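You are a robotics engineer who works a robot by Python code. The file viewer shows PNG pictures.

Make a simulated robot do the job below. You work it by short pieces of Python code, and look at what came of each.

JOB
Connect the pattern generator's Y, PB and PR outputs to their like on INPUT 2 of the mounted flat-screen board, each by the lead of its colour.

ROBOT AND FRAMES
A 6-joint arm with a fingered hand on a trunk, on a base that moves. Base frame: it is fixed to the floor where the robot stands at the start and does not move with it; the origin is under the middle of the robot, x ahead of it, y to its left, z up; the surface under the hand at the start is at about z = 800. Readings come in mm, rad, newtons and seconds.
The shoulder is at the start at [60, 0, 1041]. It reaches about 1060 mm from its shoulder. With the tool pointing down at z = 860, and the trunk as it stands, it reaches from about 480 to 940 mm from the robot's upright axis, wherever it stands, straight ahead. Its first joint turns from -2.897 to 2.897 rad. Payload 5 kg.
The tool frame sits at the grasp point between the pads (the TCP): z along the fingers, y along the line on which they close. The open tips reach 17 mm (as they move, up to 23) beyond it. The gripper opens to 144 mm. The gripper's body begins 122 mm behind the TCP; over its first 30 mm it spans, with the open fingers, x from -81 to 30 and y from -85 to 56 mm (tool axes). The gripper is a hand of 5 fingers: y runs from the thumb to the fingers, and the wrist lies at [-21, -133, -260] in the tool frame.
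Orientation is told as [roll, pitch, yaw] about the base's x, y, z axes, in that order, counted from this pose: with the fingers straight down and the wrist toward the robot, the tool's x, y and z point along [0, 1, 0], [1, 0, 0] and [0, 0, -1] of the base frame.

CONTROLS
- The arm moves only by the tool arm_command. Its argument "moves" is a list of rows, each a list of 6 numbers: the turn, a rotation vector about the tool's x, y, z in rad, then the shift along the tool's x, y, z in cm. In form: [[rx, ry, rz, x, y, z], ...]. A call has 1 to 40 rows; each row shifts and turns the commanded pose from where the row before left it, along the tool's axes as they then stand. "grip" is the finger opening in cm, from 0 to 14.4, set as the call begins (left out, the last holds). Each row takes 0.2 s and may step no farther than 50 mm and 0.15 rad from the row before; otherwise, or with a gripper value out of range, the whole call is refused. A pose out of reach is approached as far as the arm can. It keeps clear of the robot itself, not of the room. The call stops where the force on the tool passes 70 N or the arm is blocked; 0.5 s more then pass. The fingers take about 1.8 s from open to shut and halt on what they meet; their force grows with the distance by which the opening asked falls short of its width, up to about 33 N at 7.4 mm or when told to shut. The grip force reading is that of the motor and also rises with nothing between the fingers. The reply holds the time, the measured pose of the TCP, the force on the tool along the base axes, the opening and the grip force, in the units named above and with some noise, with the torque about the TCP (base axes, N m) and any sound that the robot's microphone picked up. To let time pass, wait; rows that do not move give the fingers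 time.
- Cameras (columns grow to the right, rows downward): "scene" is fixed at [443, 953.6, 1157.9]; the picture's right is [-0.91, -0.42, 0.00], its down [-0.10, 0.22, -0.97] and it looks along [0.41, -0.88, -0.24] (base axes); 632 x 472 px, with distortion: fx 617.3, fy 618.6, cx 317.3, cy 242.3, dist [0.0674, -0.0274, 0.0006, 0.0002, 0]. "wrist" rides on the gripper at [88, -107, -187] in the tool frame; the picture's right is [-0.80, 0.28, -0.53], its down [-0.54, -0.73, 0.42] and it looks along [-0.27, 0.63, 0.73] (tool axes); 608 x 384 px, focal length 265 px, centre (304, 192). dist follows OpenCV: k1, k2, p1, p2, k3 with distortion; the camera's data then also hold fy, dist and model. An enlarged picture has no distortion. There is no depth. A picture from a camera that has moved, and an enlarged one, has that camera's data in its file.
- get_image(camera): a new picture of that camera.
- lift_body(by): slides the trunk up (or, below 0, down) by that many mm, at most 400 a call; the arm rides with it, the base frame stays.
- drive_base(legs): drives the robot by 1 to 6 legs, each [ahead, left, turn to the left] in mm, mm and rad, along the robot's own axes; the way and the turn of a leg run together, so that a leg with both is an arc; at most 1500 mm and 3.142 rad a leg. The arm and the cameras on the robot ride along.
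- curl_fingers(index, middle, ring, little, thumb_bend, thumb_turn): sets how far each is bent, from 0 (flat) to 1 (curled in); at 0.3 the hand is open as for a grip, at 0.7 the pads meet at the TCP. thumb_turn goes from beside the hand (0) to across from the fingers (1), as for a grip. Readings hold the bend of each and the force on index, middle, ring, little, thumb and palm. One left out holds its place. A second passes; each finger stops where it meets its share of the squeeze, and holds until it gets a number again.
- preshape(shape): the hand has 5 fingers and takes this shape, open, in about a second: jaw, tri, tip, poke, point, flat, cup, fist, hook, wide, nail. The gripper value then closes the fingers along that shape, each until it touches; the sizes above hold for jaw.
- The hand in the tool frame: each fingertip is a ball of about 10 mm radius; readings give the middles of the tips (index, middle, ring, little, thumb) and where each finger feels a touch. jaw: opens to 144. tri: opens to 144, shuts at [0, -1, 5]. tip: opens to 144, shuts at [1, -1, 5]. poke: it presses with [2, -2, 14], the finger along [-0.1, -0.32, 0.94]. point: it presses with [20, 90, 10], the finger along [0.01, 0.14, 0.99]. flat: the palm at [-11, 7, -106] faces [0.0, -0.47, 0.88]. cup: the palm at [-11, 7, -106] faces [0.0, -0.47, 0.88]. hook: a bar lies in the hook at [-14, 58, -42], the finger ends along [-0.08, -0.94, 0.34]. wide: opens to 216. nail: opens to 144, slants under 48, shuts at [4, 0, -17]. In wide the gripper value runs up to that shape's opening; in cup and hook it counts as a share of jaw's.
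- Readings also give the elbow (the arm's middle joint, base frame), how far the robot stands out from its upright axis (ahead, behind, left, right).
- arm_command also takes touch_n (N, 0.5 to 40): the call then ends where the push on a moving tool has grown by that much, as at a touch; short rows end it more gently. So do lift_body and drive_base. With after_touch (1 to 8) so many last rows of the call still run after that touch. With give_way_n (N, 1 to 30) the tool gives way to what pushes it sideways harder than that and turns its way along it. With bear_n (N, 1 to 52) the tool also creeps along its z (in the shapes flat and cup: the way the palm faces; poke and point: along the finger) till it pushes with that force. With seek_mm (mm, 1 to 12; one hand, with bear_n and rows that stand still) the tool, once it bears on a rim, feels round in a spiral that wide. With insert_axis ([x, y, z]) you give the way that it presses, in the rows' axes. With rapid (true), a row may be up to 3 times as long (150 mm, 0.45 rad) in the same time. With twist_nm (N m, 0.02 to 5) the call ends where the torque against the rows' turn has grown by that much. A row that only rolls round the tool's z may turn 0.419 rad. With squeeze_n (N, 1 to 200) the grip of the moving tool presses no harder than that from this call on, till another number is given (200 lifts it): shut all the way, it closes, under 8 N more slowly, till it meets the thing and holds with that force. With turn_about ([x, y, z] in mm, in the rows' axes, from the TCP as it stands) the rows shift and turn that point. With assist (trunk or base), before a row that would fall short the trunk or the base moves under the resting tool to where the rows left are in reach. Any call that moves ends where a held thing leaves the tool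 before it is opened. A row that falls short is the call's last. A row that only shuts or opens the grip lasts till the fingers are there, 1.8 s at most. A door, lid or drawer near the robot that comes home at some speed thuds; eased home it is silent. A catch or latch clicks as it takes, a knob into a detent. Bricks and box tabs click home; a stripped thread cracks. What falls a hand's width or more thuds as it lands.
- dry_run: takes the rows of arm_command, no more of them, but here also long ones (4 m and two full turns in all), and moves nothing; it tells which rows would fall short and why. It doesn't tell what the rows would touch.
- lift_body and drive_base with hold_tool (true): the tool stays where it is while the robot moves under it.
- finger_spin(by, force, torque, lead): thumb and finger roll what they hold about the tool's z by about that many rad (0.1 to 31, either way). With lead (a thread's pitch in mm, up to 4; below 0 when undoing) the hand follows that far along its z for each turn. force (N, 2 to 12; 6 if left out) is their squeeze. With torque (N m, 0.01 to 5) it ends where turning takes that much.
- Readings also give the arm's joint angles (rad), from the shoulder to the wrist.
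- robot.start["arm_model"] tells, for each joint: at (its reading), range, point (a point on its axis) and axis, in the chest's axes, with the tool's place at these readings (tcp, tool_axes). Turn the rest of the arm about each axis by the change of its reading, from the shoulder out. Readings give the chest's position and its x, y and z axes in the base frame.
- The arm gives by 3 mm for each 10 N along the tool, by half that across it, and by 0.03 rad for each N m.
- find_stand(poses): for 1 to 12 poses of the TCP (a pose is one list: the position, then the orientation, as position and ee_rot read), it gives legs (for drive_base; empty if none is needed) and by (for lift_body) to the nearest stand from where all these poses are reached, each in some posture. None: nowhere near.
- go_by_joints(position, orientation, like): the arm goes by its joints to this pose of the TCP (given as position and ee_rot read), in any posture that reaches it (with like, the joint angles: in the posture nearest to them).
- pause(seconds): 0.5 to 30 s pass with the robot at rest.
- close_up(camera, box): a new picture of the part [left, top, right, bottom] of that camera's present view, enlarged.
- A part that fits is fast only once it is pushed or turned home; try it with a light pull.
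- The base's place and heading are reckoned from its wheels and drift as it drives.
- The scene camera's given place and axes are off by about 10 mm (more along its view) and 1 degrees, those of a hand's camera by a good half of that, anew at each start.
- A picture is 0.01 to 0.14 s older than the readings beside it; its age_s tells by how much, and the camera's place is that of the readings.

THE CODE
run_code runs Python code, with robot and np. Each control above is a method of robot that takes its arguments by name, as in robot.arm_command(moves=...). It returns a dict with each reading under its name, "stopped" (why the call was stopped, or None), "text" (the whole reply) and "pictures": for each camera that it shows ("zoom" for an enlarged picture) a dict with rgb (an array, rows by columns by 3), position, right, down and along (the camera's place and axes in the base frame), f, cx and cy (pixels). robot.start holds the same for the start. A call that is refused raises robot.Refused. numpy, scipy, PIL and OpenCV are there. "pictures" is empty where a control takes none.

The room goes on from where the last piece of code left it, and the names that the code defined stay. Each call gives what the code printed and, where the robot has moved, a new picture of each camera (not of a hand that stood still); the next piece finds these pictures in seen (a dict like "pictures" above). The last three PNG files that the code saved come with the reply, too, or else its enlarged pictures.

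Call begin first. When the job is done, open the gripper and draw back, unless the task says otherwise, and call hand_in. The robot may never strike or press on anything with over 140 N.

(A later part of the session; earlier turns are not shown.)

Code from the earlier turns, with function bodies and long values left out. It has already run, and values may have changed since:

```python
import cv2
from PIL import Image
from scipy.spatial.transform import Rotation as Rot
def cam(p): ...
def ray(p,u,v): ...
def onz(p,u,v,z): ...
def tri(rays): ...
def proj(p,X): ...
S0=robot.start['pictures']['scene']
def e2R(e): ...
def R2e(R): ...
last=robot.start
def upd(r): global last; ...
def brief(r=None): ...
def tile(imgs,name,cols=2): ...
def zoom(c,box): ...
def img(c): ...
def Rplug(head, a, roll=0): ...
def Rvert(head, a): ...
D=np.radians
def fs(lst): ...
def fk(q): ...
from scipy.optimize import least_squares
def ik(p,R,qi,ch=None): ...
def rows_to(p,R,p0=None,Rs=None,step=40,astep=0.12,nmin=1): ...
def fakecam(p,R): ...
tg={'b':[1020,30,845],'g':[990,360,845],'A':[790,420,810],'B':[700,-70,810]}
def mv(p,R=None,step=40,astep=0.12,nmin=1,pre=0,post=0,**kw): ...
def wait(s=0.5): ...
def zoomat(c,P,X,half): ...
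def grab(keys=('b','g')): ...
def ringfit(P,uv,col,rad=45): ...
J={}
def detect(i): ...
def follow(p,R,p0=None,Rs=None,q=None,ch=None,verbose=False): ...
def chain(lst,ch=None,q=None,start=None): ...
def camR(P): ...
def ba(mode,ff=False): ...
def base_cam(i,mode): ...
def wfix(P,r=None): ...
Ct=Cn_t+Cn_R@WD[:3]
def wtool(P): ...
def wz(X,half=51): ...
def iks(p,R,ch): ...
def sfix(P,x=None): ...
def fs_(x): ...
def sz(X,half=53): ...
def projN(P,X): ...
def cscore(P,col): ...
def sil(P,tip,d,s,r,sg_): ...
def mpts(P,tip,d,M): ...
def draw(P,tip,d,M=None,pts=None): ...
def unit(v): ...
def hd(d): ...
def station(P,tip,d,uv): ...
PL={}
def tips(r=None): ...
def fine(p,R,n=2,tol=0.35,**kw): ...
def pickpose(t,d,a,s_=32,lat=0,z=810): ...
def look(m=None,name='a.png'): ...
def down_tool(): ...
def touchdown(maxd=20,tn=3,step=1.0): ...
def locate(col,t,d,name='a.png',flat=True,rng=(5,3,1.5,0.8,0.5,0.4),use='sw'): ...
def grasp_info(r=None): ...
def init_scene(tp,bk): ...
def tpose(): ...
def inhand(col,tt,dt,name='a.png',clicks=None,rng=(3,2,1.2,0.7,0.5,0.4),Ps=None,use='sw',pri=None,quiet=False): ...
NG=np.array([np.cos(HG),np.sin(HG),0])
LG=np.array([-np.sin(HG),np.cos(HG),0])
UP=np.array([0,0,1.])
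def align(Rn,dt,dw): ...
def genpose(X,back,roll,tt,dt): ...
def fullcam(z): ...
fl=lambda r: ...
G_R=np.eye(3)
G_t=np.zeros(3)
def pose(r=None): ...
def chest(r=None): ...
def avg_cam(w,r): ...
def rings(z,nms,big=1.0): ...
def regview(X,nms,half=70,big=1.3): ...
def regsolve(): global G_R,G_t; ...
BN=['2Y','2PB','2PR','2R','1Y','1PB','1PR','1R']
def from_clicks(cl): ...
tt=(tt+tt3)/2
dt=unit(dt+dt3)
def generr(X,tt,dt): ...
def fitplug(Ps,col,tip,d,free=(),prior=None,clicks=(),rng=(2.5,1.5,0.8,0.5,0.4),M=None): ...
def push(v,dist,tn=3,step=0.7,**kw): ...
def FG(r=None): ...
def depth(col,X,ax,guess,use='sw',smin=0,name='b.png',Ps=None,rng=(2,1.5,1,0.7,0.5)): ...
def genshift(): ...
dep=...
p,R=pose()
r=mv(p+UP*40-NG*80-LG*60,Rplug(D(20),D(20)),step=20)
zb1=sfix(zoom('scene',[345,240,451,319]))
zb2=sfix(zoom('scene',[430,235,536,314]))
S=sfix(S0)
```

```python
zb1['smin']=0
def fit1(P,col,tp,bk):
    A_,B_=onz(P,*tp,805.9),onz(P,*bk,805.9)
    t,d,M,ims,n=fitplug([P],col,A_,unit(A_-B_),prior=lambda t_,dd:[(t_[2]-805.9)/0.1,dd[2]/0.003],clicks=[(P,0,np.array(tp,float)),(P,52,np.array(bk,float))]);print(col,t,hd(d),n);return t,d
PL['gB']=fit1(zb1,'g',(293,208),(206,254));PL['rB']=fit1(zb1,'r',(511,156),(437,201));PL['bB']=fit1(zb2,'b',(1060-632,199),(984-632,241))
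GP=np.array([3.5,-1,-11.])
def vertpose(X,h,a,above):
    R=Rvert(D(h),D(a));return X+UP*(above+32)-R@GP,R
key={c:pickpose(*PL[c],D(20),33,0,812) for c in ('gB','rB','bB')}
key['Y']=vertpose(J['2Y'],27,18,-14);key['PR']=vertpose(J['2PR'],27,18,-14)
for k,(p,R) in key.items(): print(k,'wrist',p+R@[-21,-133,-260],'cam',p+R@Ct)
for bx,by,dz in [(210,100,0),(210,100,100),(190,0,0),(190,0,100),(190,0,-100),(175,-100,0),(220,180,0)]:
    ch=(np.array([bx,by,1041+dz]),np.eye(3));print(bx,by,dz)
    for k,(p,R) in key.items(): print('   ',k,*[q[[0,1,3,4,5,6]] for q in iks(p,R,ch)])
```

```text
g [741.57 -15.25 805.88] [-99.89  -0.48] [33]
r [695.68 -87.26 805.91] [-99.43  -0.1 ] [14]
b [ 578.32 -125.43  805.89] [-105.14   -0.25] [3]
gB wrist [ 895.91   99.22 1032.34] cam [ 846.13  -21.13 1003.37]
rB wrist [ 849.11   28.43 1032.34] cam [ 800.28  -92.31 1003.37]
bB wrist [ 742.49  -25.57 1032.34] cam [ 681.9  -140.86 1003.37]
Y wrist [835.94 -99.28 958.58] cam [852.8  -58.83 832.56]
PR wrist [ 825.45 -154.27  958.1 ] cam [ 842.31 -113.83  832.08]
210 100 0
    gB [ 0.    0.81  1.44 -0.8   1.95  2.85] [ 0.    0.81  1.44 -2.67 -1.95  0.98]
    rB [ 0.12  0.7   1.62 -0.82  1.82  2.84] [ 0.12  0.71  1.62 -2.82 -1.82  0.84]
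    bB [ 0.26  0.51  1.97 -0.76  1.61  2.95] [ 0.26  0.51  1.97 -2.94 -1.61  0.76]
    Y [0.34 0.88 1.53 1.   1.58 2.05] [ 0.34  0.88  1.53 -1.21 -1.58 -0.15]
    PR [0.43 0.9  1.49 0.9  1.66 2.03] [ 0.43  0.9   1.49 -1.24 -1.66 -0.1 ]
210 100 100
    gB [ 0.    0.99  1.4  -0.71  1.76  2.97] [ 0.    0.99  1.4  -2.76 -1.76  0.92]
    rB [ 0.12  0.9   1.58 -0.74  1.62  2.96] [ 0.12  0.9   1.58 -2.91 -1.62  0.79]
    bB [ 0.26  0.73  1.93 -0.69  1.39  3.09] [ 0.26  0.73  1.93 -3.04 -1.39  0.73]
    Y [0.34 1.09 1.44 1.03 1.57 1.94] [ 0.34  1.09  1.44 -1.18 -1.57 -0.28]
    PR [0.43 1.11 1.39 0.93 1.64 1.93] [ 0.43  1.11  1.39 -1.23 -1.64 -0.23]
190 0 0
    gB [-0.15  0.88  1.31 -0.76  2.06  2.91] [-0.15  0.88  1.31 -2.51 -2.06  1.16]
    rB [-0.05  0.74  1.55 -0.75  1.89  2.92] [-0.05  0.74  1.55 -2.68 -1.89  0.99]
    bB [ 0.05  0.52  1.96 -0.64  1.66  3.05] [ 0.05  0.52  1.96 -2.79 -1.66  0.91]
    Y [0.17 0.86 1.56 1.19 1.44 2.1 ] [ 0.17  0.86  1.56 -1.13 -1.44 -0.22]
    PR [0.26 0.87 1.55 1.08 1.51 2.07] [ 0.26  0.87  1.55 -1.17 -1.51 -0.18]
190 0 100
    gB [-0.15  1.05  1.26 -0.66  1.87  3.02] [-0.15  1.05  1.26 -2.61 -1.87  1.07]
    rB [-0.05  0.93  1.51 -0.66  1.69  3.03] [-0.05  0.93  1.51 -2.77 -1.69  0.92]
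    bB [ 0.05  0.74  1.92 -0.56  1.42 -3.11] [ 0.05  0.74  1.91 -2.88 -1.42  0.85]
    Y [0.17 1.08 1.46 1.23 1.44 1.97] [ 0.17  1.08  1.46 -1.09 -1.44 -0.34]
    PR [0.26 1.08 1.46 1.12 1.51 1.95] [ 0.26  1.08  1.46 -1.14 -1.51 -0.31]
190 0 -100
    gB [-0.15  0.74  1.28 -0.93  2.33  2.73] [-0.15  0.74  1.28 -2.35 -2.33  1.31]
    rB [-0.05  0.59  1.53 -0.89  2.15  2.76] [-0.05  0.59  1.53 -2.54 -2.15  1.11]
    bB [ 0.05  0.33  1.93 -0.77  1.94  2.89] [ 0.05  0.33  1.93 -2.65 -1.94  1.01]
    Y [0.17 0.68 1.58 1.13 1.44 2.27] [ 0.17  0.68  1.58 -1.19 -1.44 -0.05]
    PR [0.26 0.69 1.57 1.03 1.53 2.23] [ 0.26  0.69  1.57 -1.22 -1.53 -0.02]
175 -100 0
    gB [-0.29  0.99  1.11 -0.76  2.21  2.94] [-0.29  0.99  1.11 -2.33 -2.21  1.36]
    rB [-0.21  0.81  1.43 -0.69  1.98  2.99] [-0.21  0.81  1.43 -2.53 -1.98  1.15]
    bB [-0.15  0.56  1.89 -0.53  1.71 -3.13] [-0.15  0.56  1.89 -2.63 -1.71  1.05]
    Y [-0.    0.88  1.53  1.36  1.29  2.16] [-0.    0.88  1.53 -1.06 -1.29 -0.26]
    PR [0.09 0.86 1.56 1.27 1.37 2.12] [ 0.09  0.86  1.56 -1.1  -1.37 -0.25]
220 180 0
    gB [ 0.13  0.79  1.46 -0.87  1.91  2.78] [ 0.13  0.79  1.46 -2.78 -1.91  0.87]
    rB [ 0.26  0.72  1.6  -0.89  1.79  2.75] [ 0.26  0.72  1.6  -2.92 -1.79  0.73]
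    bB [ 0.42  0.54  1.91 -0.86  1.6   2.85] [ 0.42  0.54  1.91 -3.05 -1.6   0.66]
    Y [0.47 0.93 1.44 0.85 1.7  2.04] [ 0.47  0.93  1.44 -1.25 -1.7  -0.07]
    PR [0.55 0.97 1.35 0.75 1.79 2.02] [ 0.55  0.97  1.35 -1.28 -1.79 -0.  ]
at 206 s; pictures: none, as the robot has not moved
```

```python
r=upd(robot.lift_body(by=90));brief()
r=upd(robot.drive_base(legs=[[-50,-255,0]]));brief();print(r['robot x, y, heading'],r['chest position'])
REG=[]
vs=[([880,60,940],Rplug(D(20),D(15))),([850,130,930],Rplug(D(-20),D(25),D(10)))]
chain(vs)
for p,R in vs:
    mv(p,R);wait(0.6);z=regview(tg['b'],BN,95,1.6);regsolve()
z=regview(tg['b'],BN,95);regsolve()
```

```text
t 207.3 stop None pos [866.4, 403.7, 983.3] rot [0.347, 0.005, -1.214] F [-0.5, 0.5, 0.5] T [0.0, 0.01, 0.0] gap 24.5 gf 0.0 ff [0.0, 0.1, 0.0, 0.0, 0.1, 0.1]
t 209.3 stop None pos [815.2, 147.7, 983.8] rot [0.347, 0.005, -1.216] F [-0.5, -0.9, 0.1] T [-0.01, -0.01, 0.03] gap 24.5 gf 0.0 ff [0.0, 0.0, 0.0, 0.1, 0.0, 0.0]
[205.3, 109.7, -0.01] [207.2, 109.1, 990.5]
[880  60 940] [-0.1   0.19  0.    1.84 -1.04  1.    1.58] {'marg': 0.58, 'm6': 1.0, 'err': 0.0, 'dq': 0.04}
[850 130 930] [-0.31  0.27  0.    1.75 -1.07  1.44  2.25] {'marg': 0.73, 'm6': 1.03, 'err': 0.0, 'dq': 0.05}
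seen [('2Y', array([1.2, 1.7])), ('2PB', array([1.4, 1.8])), ('2PR', array([1.6, 2. ])), ('2R', array([1.9, 2.5])), ('1Y', array([0.9, 1.9])), ('1PB', array([1.1, 2. ])), ('1PR', array([1.4, 2.2])), ('1R', array([1.5, 2.6]))]
G [-0.54 -0.84 -0.  ] 0.19 rms 0.06
seen [('2Y', array([ 0.5, -0.8])), ('2PB', array([ 0.5, -0.9])), ('2PR', array([ 0.4, -0.8])), ('2R', array([ 0.3, -0.7])), ('1Y', array([ 0.6, -1. ])), ('1PB', array([ 0.5, -1. ])), ('1PR', array([ 0.5, -1. ])), ('1R', array([ 0.2, -0.8]))]
G [-0.3  -0.49 -0.28] 0.1 rms 0.36
seen [('2Y', array([ 0.2, -0.4])), ('2PB', array([ 0.2, -0.5])), ('2PR', array([ 0.2, -0.4])), ('2R', array([ 0.2, -0.3])), ('1Y', array([ 0.3, -0.5])), ('1PB', array([ 0.2, -0.6])), ('1PR', array([ 0.2, -0.6])), ('1R', array([ 0. , -0.3]))]
G [-0.24 -0.36 -0.33] 0.08 rms 0.34
at 214 s; pictures: scene, wrist, 411_zoom.png, 415_zoom.png, 417_zoom.png
```

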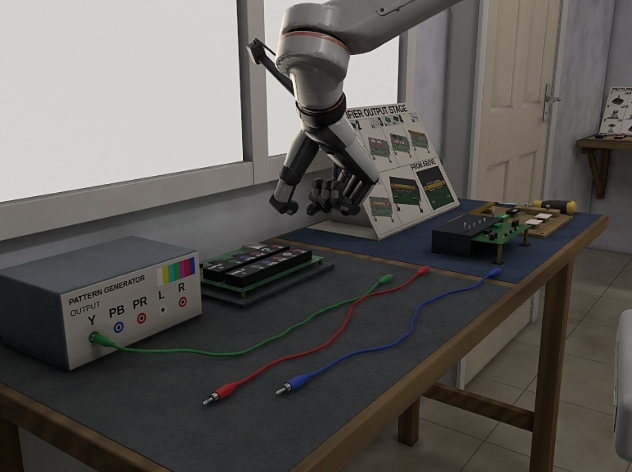

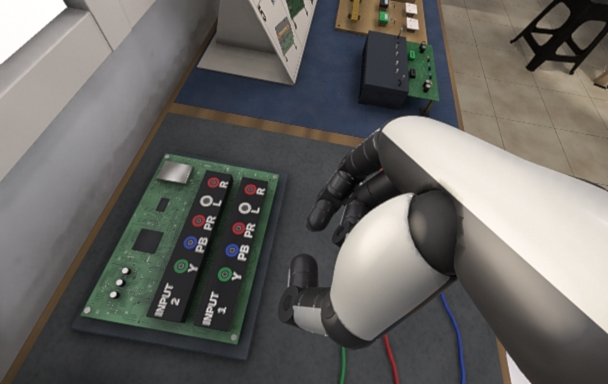

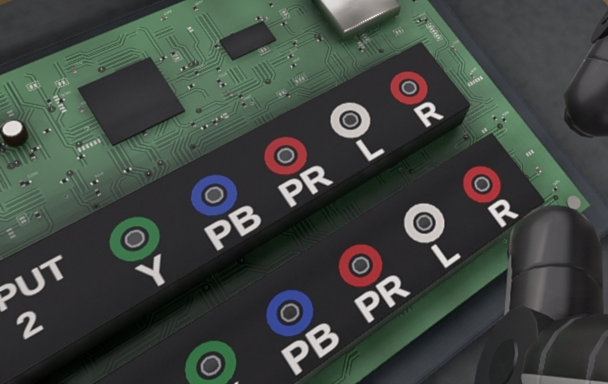

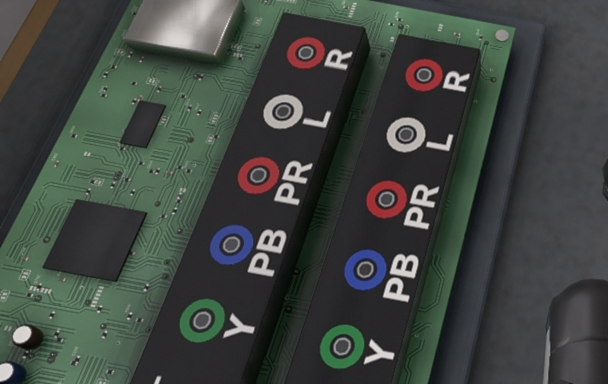

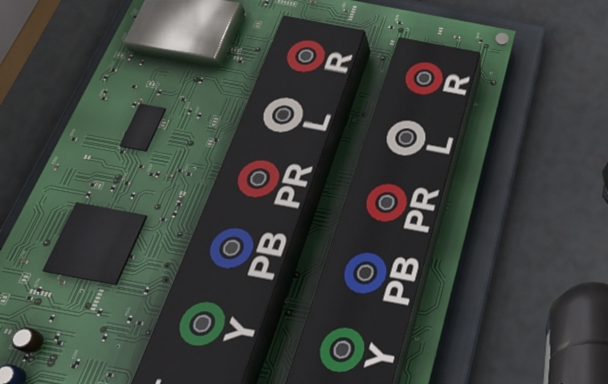

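```python
def nopic(): Image.fromarray(np.zeros((8,8,3),np.uint8)).save('n.png')
t,d=PL['gB'];p,R=pickpose(t,d,D(22),33,0,826)
ph=p+UP*45-d*25
chain([(ph+UP*30,R),(p,R),(p-UP*16,R)])
mv(ph+UP*30,R);mv(ph,R);wait(0.5);brief()
upd(robot.arm_command(moves=[[0]*6],grip=2.2))
t,d=locate('g',t,d);PL['gB']=(t,d)
```

```text
[750.42  39.06 884.51] [-0.05  0.65  0.    1.34 -1.07  2.38  2.6 ] {'marg': 0.41, 'm6': 1.48, 'err': 0.0, 'dq': 0.04}
[746.13  14.44 809.3 ] [-0.01  0.72  0.    1.41 -0.93  2.13  2.75] {'marg': 0.25, 'm6': 2.13, 'err': 0.0, 'dq': 0.07}
[746.13  14.44 793.3 ] [-0.01  0.75  0.    1.42 -0.9   2.09  2.78] {'marg': 0.22, 'm6': 2.09, 'err': 0.0, 'dq': 0.04}
t 218.0 stop None pos [750.0, 40.8, 854.5] rot [0.385, 0.002, 2.971] F [0.9, -0.9, -0.3] T [-0.01, -0.02, -0.01] gap 24.5 gf 0.1 ff [0.0, 0.0, 0.0, 0.0, 0.0, 0.1]
g [741.15 -18.11 805.88] [-100.48    0.12] [28, 46]
at 219 s; pictures: scene, wrist, a.png
```

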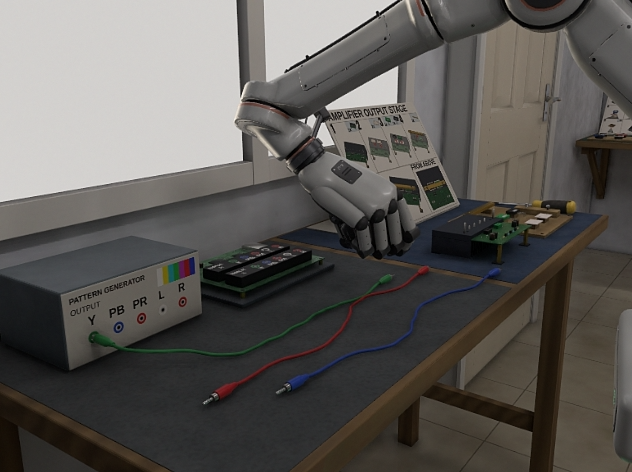

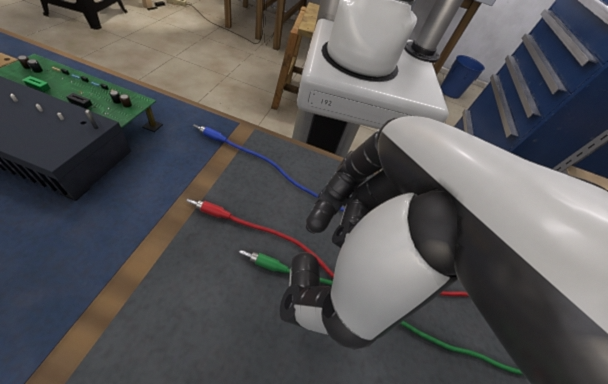

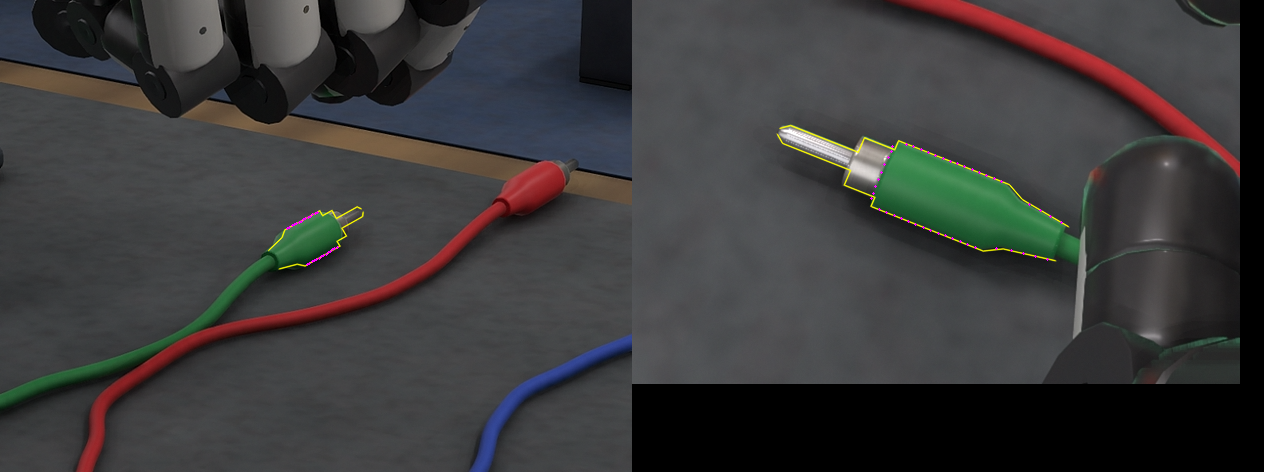

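```python
def descend(c,a,s_=34,lat=0):
    t,d=PL[c];p,R=pickpose(t,d,D(a),s_,lat,826)
    mv(p+UP*12,R,step=20);r=mv(p,R,step=5,touch_n=5)
    if r['stopped']: return
    fine(p,R,n=1)
    r=touchdown(20,3,1.0);brief();print(*tips(),r.get('touch'))
descend('gB',22)
z1,z2=look()
r=upd(robot.arm_command(moves=[[0]*6]*10,grip=0,squeeze_n=6,bear_n=3,insert_axis=down_tool()));grasp_info()
p,R=pose();r=mv(p+[0,0,15],R,step=4,post=2);grasp_info()
z3_,z4=look();tile([z1['rgb'],z2['rgb'],z3_['rgb'],z4['rgb']],'a.png')
```

```text
t 226.2 stop stopped in row 19: the force on the tool changed by as much as was asked; the commanded pose now lies on the row's line, as far along as the tool got pos [745.8, 13.8, 795.2] rot [0.383, -0.002, 2.956] F [0.0, -1.1, 1.8] T [0.01, 0.04, 0.0] gap 22.3 gf 0.1 ff [1.3, 0.0, 0.0, 0.0, 0.6, 0.1]
[724.47  20.01 811.35] [767.63  13.03 812.24] [[-3.3, 15.0, -6.8], None, None, None, [-2.0, -14.1, -5.5]]
gap 4.1 gf 4.6 ff [4.3, 0.0, 0.0, 0.1, 4.9, 0.0] tips [4.8, 10.2, -15.5] [2.7, -15.1, -18.1] touch [[3.5, 3.0, -14.5], None, None, None, [1.9, -7.2, -12.8]] F [0.49, -0.12, 3.05] pos [746.2, 13.9, 795.3]
gap 3.4 gf 3.1 ff [2.1, 0.1, 0.0, 0.0, 2.3, 0.0] tips [5.0, 10.8, -16.2] [3.2, -13.4, -17.1] touch [[2.8, 3.8, -13.3], None, None, None, [2.4, -5.6, -11.6]] F [-0.38, 0.13, 0.39] pos [745.4, 13.8, 808.6]
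at 231 s; pictures: scene, wrist, a.png
```

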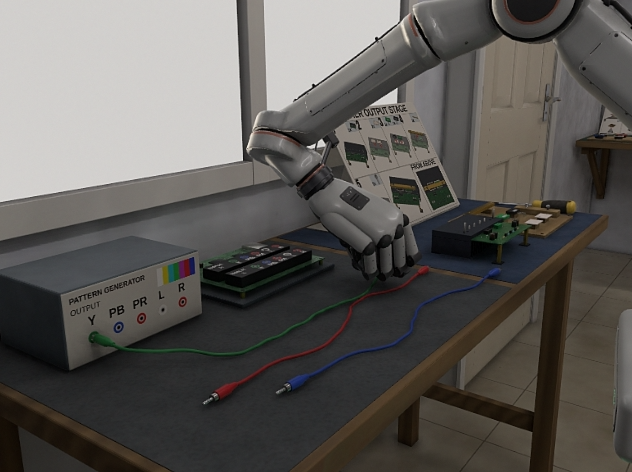

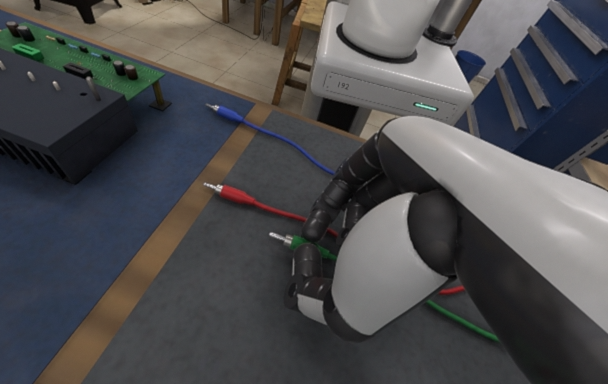

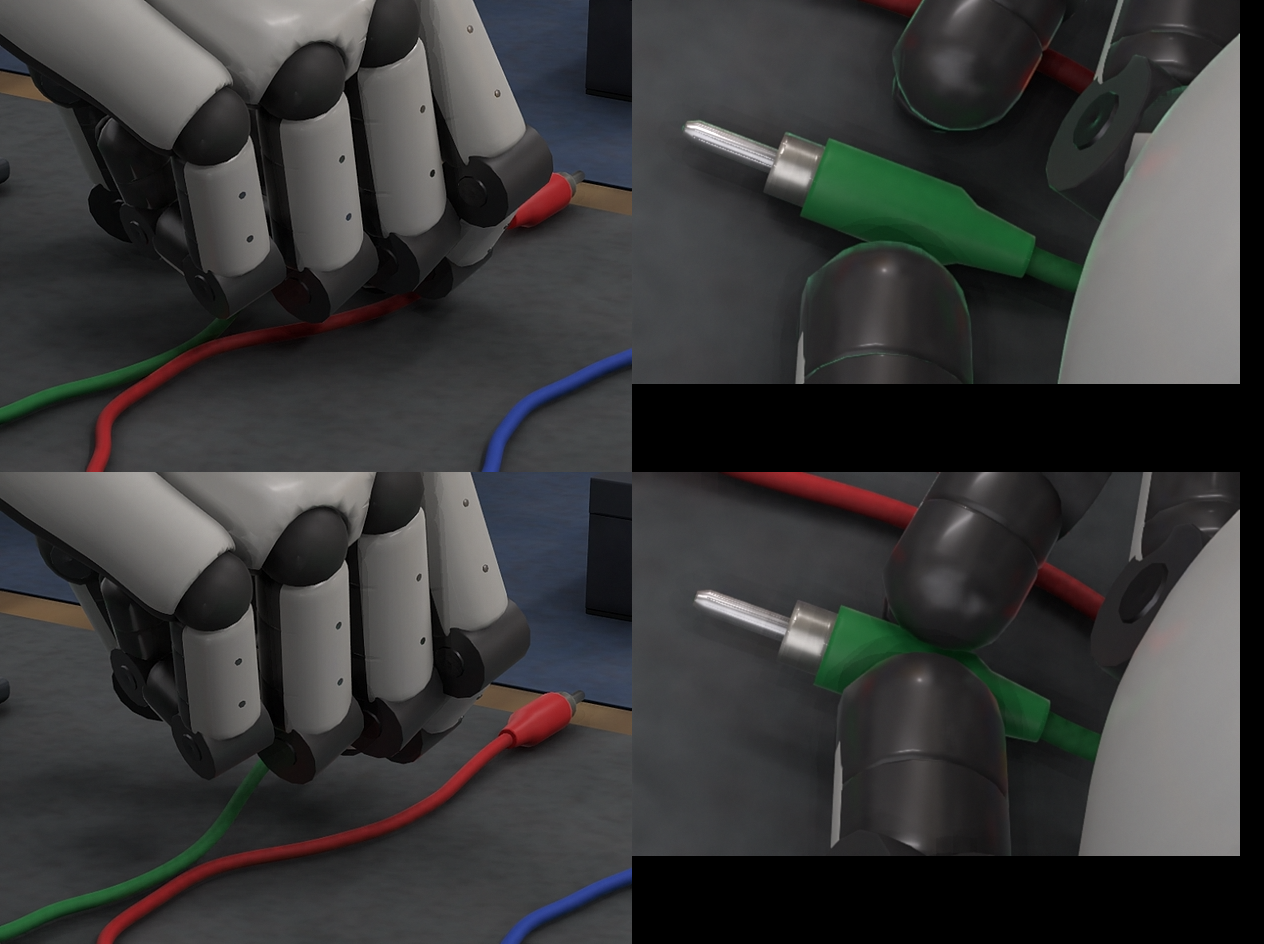

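```python
dt=np.array([np.cos(D(22)),0,np.sin(D(22))]);tt=np.array([3.3,-1.0,-10.3])+34.5*dt
tt,dt,Ps1=inhand('g',tt,dt,name=None,use='w',pri=(0.7,0.05))
for sq in [12,20,20]:
    r=upd(robot.arm_command(moves=[[0]*6]*6,grip=0,squeeze_n=sq));grasp_info()
tt,dt,Ps=inhand('g',tt,dt,name='a.png',use='w',pri=(0.7,0.1))
```

```text
world [741.13 -18.92 819.75] [-98.82   1.22] tool [34.7  -1.71  1.77] [ 0.94 -0.03  0.35] a 20.7 [25]
gap 1.9 gf 5.3 ff [5.2, 0.1, 0.0, 0.0, 5.1, 0.0] tips [5.1, 9.4, -15.2] [4.2, -13.5, -17.7] touch [[3.5, 2.3, -10.9], None, None, None, [2.7, -5.6, -9.9]] F [0.19, 0.01, -0.11] pos [745.4, 13.8, 808.6]
gap 0.6 gf 9.2 ff [8.3, 0.0, 0.0, 0.0, 8.2, 0.0] tips [5.1, 9.4, -15.2] [3.6, -13.8, -17.3] touch [[2.5, 3.5, -10.4], None, None, None, [1.6, -6.5, -8.5]] F [-0.11, 0.25, -0.16] pos [745.4, 13.8, 808.6]
gap 0.6 gf 9.7 ff [8.3, 0.0, 0.0, 0.0, 8.1, 0.0] tips [5.1, 9.4, -15.2] [3.6, -13.8, -17.3] touch [[2.4, 3.2, -9.5], None, None, None, [2.0, -6.3, -8.4]] F [0.14, 0.15, -0.16] pos [745.4, 13.8, 808.6]
world [740.84 -19.17 819.56] [-99.31   1.6 ] tool [34.86 -1.48  2.05] [ 0.94 -0.02  0.35] a 20.3 [24]
at 234 s; pictures: scene, wrist, a.png
```

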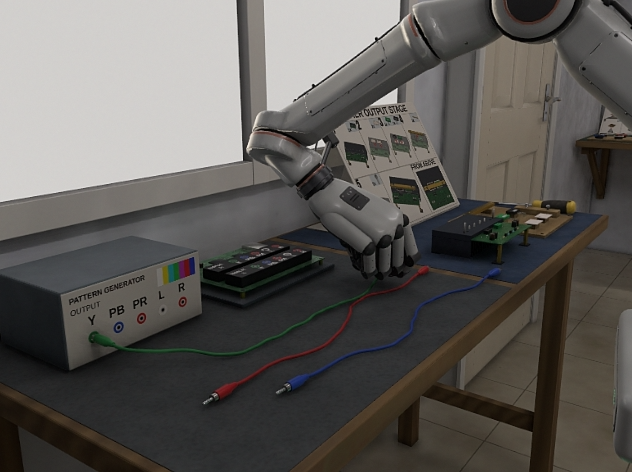

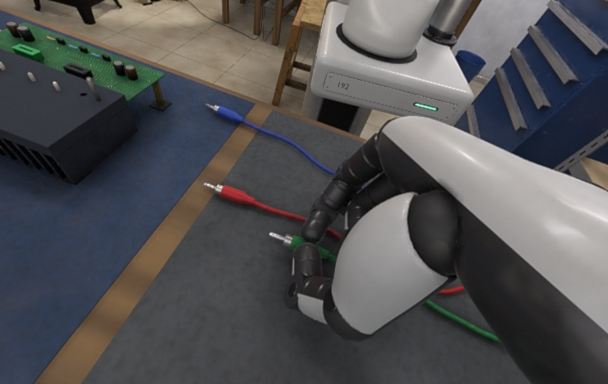

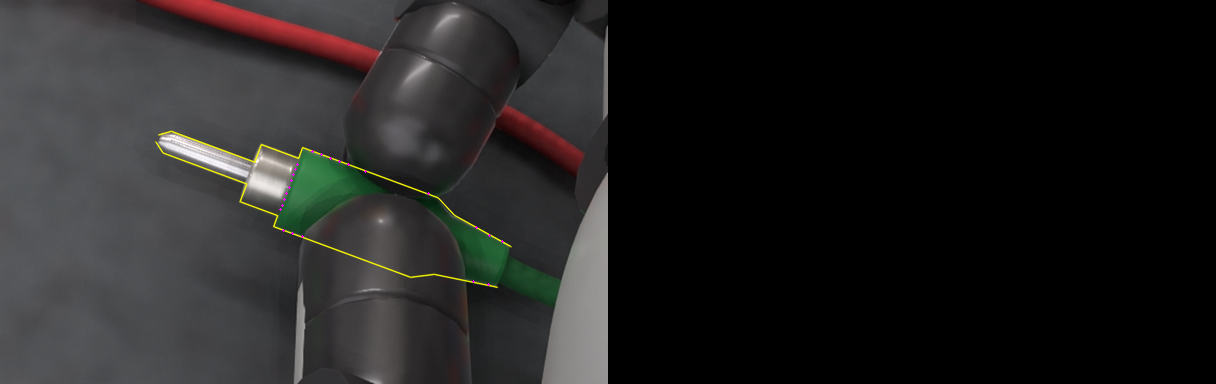

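```python
o,r_=ray(sfix(S0),320,110);B0=np.array([844.6,-240.5,800]);lam=((B0-o)@LG)/(r_@LG);B1=o+r_*lam;print('sign top',B1)
def segd(X,A_,B_):
    u=B_-A_;k=np.clip((X-A_)@u/(u@u),0,1);return np.linalg.norm(X-A_-k*u)
def clear(lst):
    p0,Rs=pose()
    for p,R in lst:
        rv=Rot.from_matrix(Rs.T@R).as_rotvec();m=[]
        for k in np.linspace(0,1,15):
            Rk=Rs@Rot.from_rotvec(rv*k).as_matrix();pk=p0+(np.array(p)-p0)*k
            w_=pk+Rk@[-21,-133,-260];c_=pk+Rk@Ct
            m.append([segd(w_,B0,B1),segd(c_,B0,B1),w_[2],c_[2]])
        print('min wrist-sign, cam-sign, wrist z, cam z',np.min(m,0),'wrist end',w_);p0,Rs=np.array(p),R
def vpose(X,above,h,tt,dt):
    R=align(Rvert(D(h),np.arctan2(dt[2],dt[0])),dt,-UP);return X+UP*above-R@tt,R
p0,Rs=pose()
w1=(p0+[30,50,60],Rs)
w2=vpose(np.array([860,150,840.]),60,27,tt,dt)
w3=vpose(J['2Y'],45,27,tt,dt);w4=vpose(J['2Y'],-14,27,tt,dt)
chain([w1,w2,w3,w4]);clear([w1,w2,w3,w4])
```

```text
sign top [ 996.04 -269.58 1064.7 ]
[775.25  63.17 868.27] [-0.08  0.74  0.    1.22 -1.09  2.45  2.59] {'marg': 0.27, 'm6': 2.19, 'err': 0.0, 'dq': 0.07}
[868.75 155.25 933.43] [0.38 0.38 0.   1.97 0.92 1.62 2.13] {'marg': 0.26, 'm6': 1.6, 'err': 0.0, 'dq': 0.06}
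[989.02 127.65 918.76] [0.34 0.69 0.   1.51 0.91 1.63 2.29] {'marg': 0.66, 'm6': 1.62, 'err': 0.0, 'dq': 0.07}
[989.02 127.65 859.76] [0.34 0.79 0.   1.51 0.94 1.61 2.2 ] {'marg': 0.74, 'm6': 1.61, 'err': 0.0, 'dq': 0.03}
min wrist-sign, cam-sign, wrist z, cam z [ 372.09  262.55 1041.32 1016.74] wrist end [ 927.82  153.39 1101.32]
min wrist-sign, cam-sign, wrist z, cam z [ 290.88  255.47 1040.3   913.71] wrist end [ 719.53  -72.88 1040.3 ]
min wrist-sign, cam-sign, wrist z, cam z [ 195.94  193.44 1025.64  899.05] wrist end [ 839.8  -100.47 1025.64]
min wrist-sign, cam-sign, wrist z, cam z [175.88 184.12 966.64 840.05] wrist end [ 839.8  -100.47  966.64]
at 234 s; pictures: none, as the robot has not moved
```

```python
r=mv(*w1,step=15);grasp_info()
r=mv(*w2,step=12,astep=0.08);wait(0.6);grasp_info()
tt2,dt2,Ps=inhand('g',tt,dt,name='a.png',pri=(1.0,0.15))
```

```text
gap 0.7 gf 8.8 ff [10.0, 0.0, 0.0, 0.0, 9.6, 0.0] tips [5.1, 9.4, -15.2] [4.2, -13.8, -17.8] touch [[2.7, 3.1, -9.2], None, None, None, [3.2, -5.6, -8.6]] F [0.2, -0.5, 0.6] pos [777.1, 64.3, 869.2]
gap 0.4 gf 8.7 ff [9.8, 0.0, 0.0, 0.0, 9.2, 0.1] tips [5.1, 9.4, -15.2] [2.8, -14.3, -17.0] touch [[2.0, 3.0, -10.4], None, None, None, [0.8, -6.3, -8.2]] F [-0.3, -0.22, -0.02] pos [869.3, 154.2, 934.0]
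world [859.97 148.31 900.57] [-158.28  -88.3 ] tool [34.93 -0.82  1.94] [ 0.95 -0.02  0.32] a 18.8 [25, 18]
at 242 s; pictures: scene, wrist, a.png
```

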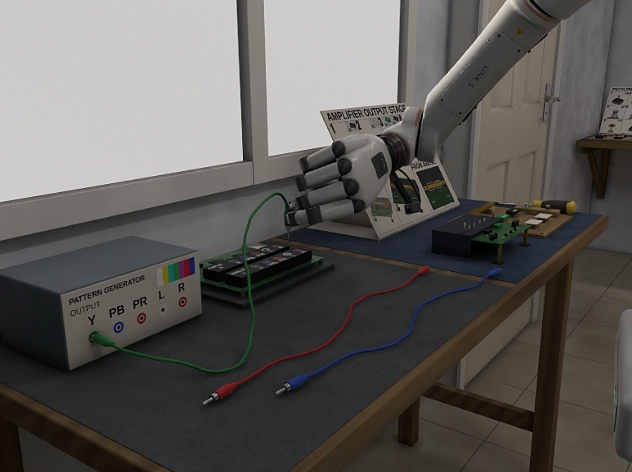

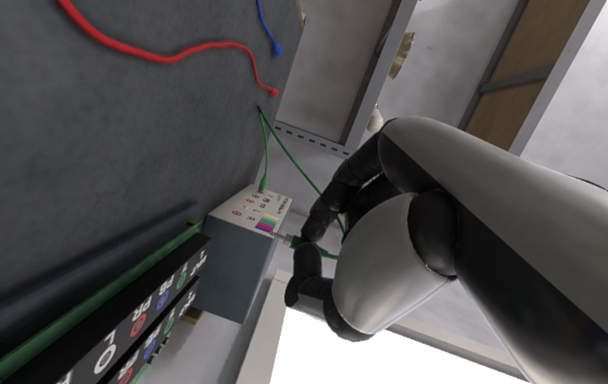

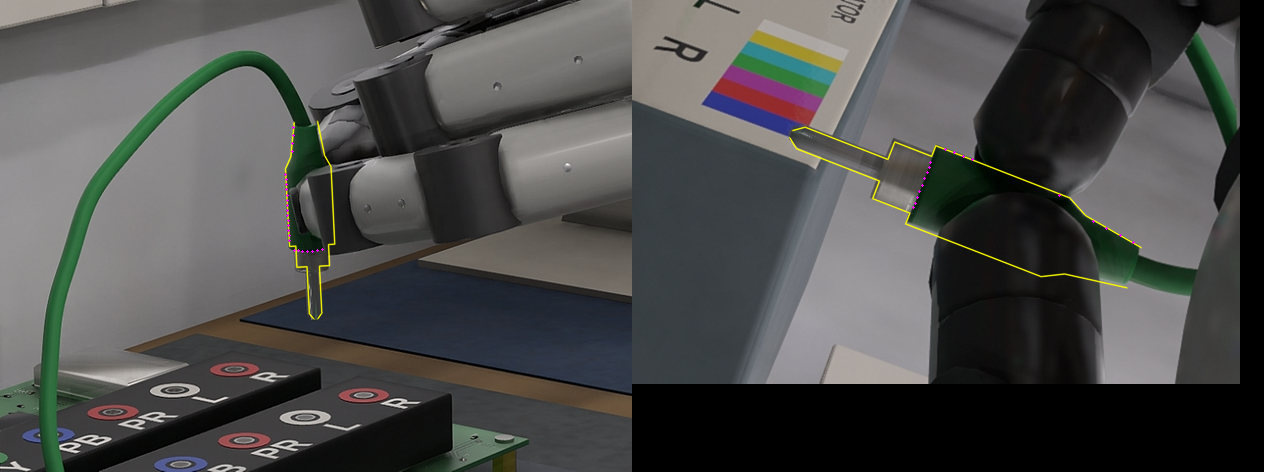

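```python
tt,dt=tt2,dt2
def verr(X,tt,dt):
    p,R=tpose();t=p+R@tt-X;d=R@dt;print('tip rel',t,'tilt deg',np.degrees(d[:2]));return t
r=mv(*vpose(J['2Y'],45,27,tt,dt),step=15);wait(0.5)
r=mv(*vpose(J['2Y'],22,27,tt,dt),step=6,touch_n=4);wait(0.5);grasp_info()
tt,dt,Ps=inhand('g',tt,dt,name='a.png',pri=(1.0,0.15));verr(J['2Y'],tt,dt)
z=wz(J['2Y'],60);print([(n,((uv-proj(z,J[n]))/z['f']*((J[n]-z['position'])@z['along'])).round(1)) for n,uv in rings(z,BN)])
im=z['rgb'].copy()
for n in BN:
    u,v=proj(z,J[n]);cv2.circle(im,(int(u),int(v)),2,(255,255,0),-1)
Image.fromarray(im).save('b.png')
```

```text
gap 0.3 gf 8.8 ff [9.2, 0.0, 0.1, 0.0, 9.1, 0.0] tips [5.1, 9.4, -15.2] [4.4, -14.4, -16.8] touch [[2.1, 3.1, -11.0], None, None, None, [0.9, -6.1, -8.7]] F [0.02, -0.01, -0.61] pos [989.2, 127.2, 896.5]
world [979.94 121.29 862.25] [123.73 -89.18] tool [35.33 -0.88  1.3 ] [ 0.95 -0.01  0.32] a 18.8 [17, 18]
tip rel [-0.33 -1.12 21.91] tilt deg [-0.45  0.68]
[('2Y', array([ 1.1, -1.8])), ('2PB', array([ 1.5, -1.9])), ('2PR', array([ 1.9, -2. ])), ('1R', array([ 2.1, -1.8]))]
at 246 s; pictures: scene, wrist, a.png, b.png
```

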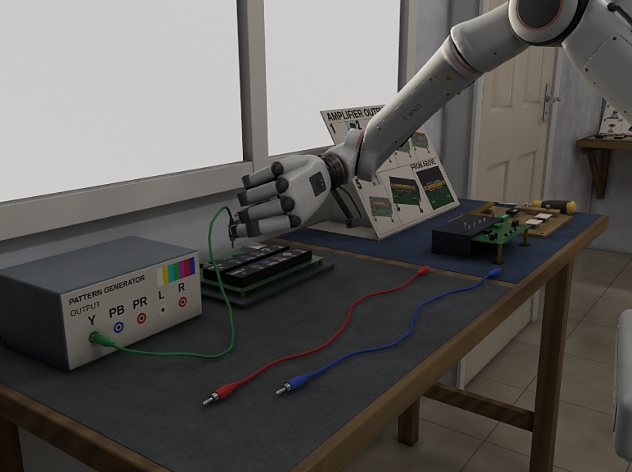

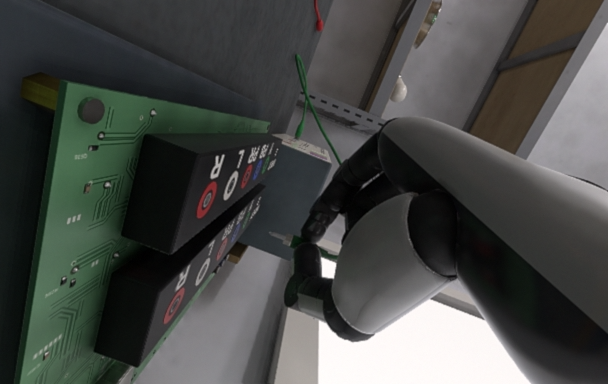

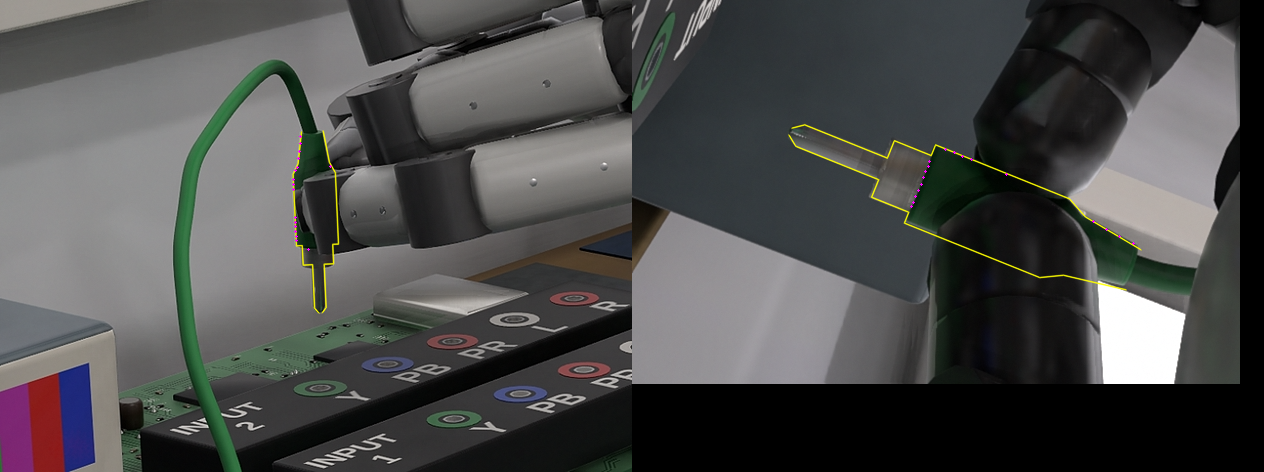

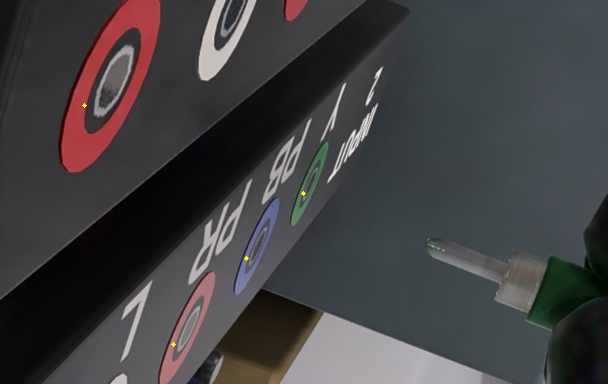

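```python
def localfix(X,nms,half=60,big=1.0):
    global G_t
    z=wz(X,half);o=rings(z,nms,big)
    if not o: print('no rings');return None
    def f(x):
        Q=dict(z);Q['position']=z['position']+x;r_=[]
        for n,uv in o: r_+=list((proj(Q,J[n])-uv)/z['f']*((J[n]-Q['position'])@z['along'])/0.3)
        return np.r_[r_,x/1.5]
    s=least_squares(f,np.zeros(3));G_t=G_t+s.x;print('localfix',[n for n,_ in o],s.x,'rms',(np.sqrt(np.mean(s.fun[:-3]**2))*0.3).round(2));return s.x
G_save=(G_R.copy(),G_t.copy())
localfix(J['2Y'],BN)
tt,dt,Ps=inhand('g',tt,dt,name='a.png',pri=(1.5,0.15));e=verr(J['2Y'],tt,dt)
```

```text
localfix ['2Y', '2PB', '2PR', '1R'] [ 1.05 -2.4  -0.46] rms 0.21
world [981.24 119.29 861.82] [121.95 -89.18] tool [35.17 -0.64  1.68] [ 0.95 -0.01  0.32] a 18.8 [19, 18]
tip rel [ 0.97 -3.12 21.48] tilt deg [-0.43  0.69]
at 246 s; pictures: a.png
```

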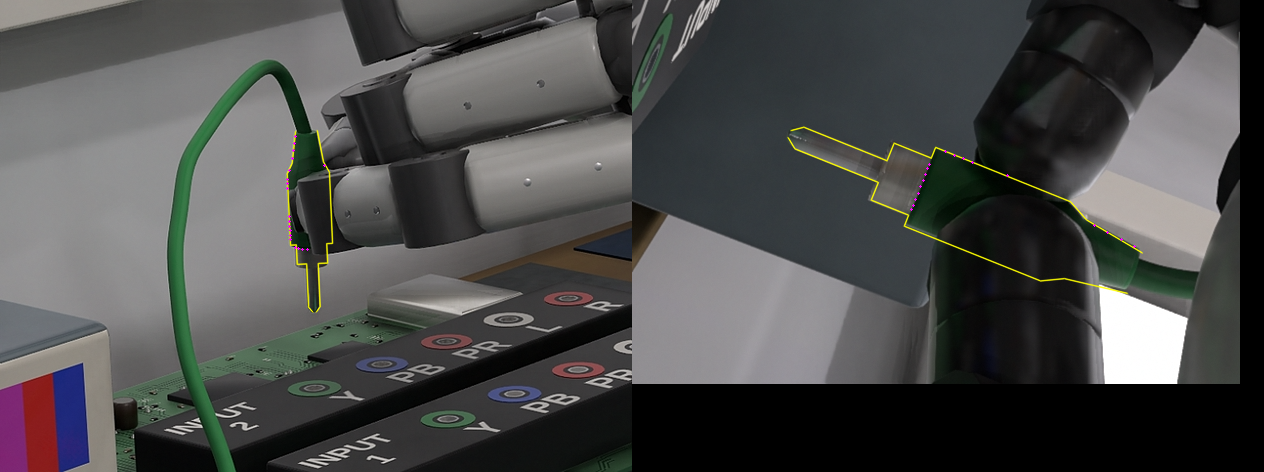

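```python
def shift(v,step=5,**kw):
    p,R=pose();return upd(robot.arm_command(moves=rows_to(p+np.array(v,float),R,step=step)+[[0.]*6],**kw))
def axisview(X,ax,tt,dt,name='a.png',half=51):
    p,R=tpose();t=p+R@tt;ims=[];Z=[sz((X+t)/2),wz((X+t)/2,half)]
    for z in Z:
        im=cv2.resize(z['rgb'],None,fx=2,fy=2,interpolation=cv2.INTER_CUBIC)
        for k in (0,-8,-16):
            u,v=proj(z,X+ax*k)*2;cv2.circle(im,(int(u),int(v)),2,(255,255,0),-1)
        u,v=proj(z,t)*2;cv2.circle(im,(int(u),int(v)),2,(255,0,255),-1)
        u,v=(proj(z,X-ax*6)*2).astype(int);u=np.clip(u,250,im.shape[1]-250);v=np.clip(v,190,im.shape[0]-190)
        ims.append(np.clip(im[v-190:v+190,u-250:u+250]*1.5,0,255).astype(np.uint8))
    tile(ims,name);return Z
r=shift([-e[0],-e[1],4-e[2]],step=3,touch_n=3);wait(0.5);e=verr(J['2Y'],tt,dt)
Z=axisview(J['2Y'],-UP,tt,dt)
```

```text
tip rel [ 0.37 -0.31  2.41] tilt deg [-0.42  0.68]
at 249 s; pictures: scene, wrist, a.png
```

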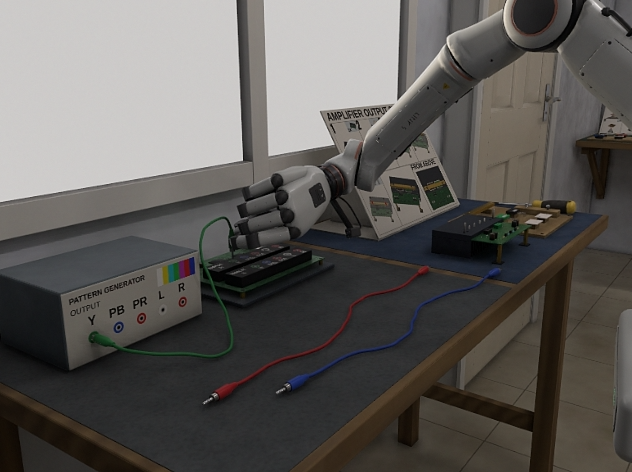

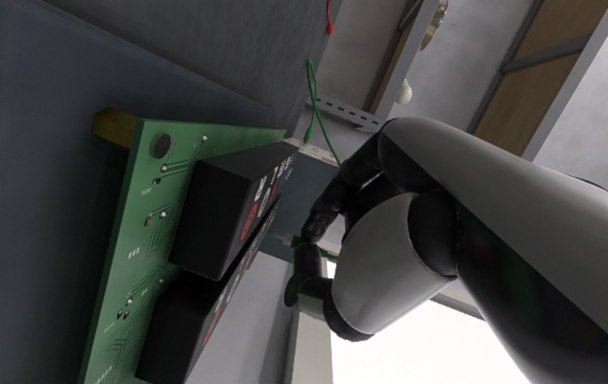

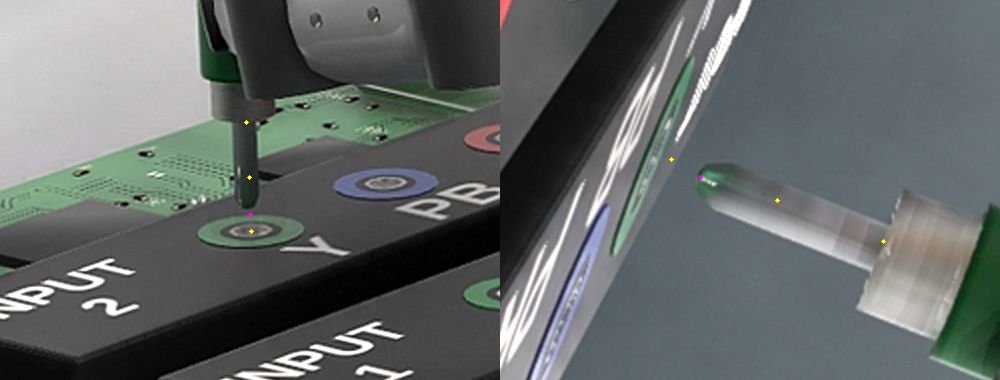

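```python
def FW(r=None):
    r=r or last;return G_R@np.array(r.get('mean force',r['wrist_force']))
shift([-0.5,0.1,0])
r=push(-UP,9,3,step=0.7);print(r['stopped']);wait(0.5);verr(J['2Y'],tt,dt);print(FW());grasp_info()
Z=axisview(J['2Y'],-UP,tt,dt)
```

```text
stopped in row 13: the force on the tool changed by as much as was asked; the commanded pose now lies on the row's line, as far along as the tool got
tip rel [-1.15  0.29 -4.18] tilt deg [-0.38  0.69]
[ 0.42 -0.44 -0.3 ]
gap 0.4 gf 8.9 ff [9.4, 0.0, 0.0, 0.1, 10.0, 0.0] tips [5.1, 9.4, -15.2] [2.6, -14.1, -17.6] touch [[1.4, 2.8, -11.1], None, None, None, [5.0, -6.1, -9.7]] F [0.42, -0.44, -0.3] pos [987.5, 130.3, 870.8]
at 253 s; pictures: scene, wrist, a.png
```

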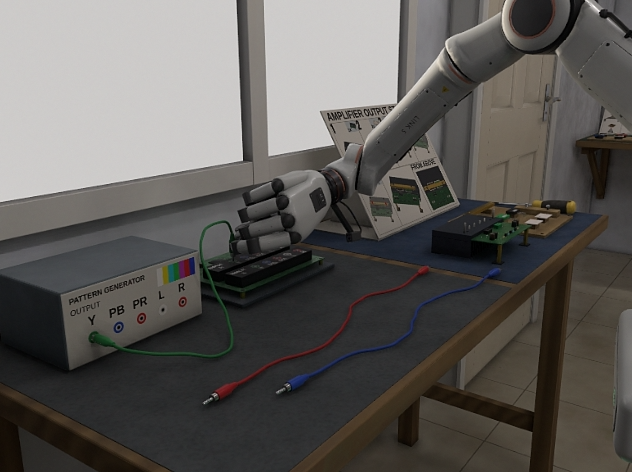

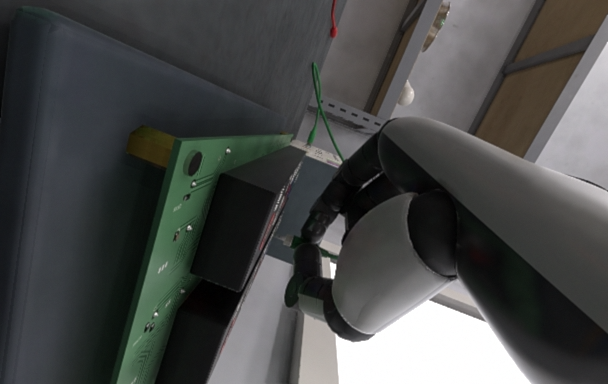

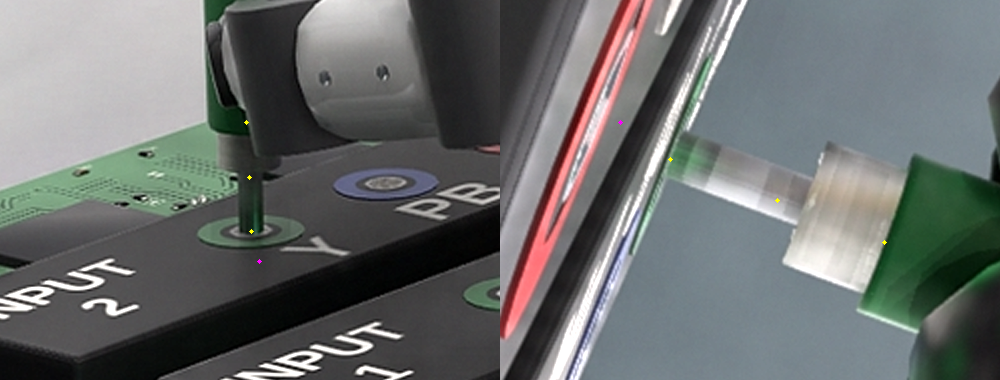

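```python
def press(X,ax,n,stepmm=2.0,fmax=16,col=None):
    for i in range(n):
        r=push(ax,stepmm,8,step=0.5);wait(0.5);p,R=tpose();e=p+R@tt-X;F=FW();Fa=-F@ax
        print('nom depth %.1f'%(e@ax),'Fa %.1f'%Fa,'Flat',F+Fa*ax,'ff',last['finger forces'],'touch',[last['touch'][k] for k in (0,4)] if last.get('touch') else None,r['stopped'] and r['stopped'][:40], [k for k in r if 'sound' in k or 'heard' in k])
        if Fa>fmax or (r['stopped'] and 'left' in r['stopped']): break
press(J['2Y'],-UP,6)
Z=axisview(J['2Y'],-UP,tt,dt)
```

```text
nom depth 5.3 Fa 3.3 Flat [0.65 0.22 0.  ] ff [19.2, 0.0, 0.0, 0.0, 16.9, 0.1] touch [[9.9, 3.7, -8.1], [9.0, -7.3, -8.4]] None []
nom depth 7.6 Fa 4.4 Flat [1.48 0.82 0.  ] ff [18.2, 0.0, 0.1, 0.1, 18.2, 0.0] touch [[8.4, 3.1, -8.5], [9.3, -7.2, -7.8]] None []
nom depth 9.1 Fa 6.5 Flat [2.56 0.46 0.  ] ff [17.4, 0.0, 0.0, 0.0, 18.3, 0.1] touch [[9.6, 3.3, -9.0], [7.9, -6.6, -9.0]] None []
nom depth 10.2 Fa 9.2 Flat [ 1.08 -0.13  0.  ] ff [17.4, 0.0, 0.0, 0.1, 18.2, 0.0] touch [[7.7, 3.2, -10.1], [7.5, -6.0, -10.4]] None []
nom depth 11.6 Fa 11.2 Flat [1.63 0.9  0.  ] ff [18.3, 0.0, 0.0, 0.1, 18.6, 0.1] touch [[8.6, 2.9, -10.3], [6.4, -5.5, -10.1]] None []
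nom depth 15.8 Fa 8.0 Flat [1.11 1.22 0.  ] ff [21.0, 0.1, 0.0, 0.0, 20.7, 0.0] touch [[0.6, 2.6, -9.9], [1.8, -5.4, -8.5]] None ['heard']
at 263 s; pictures: scene, wrist, a.png
```

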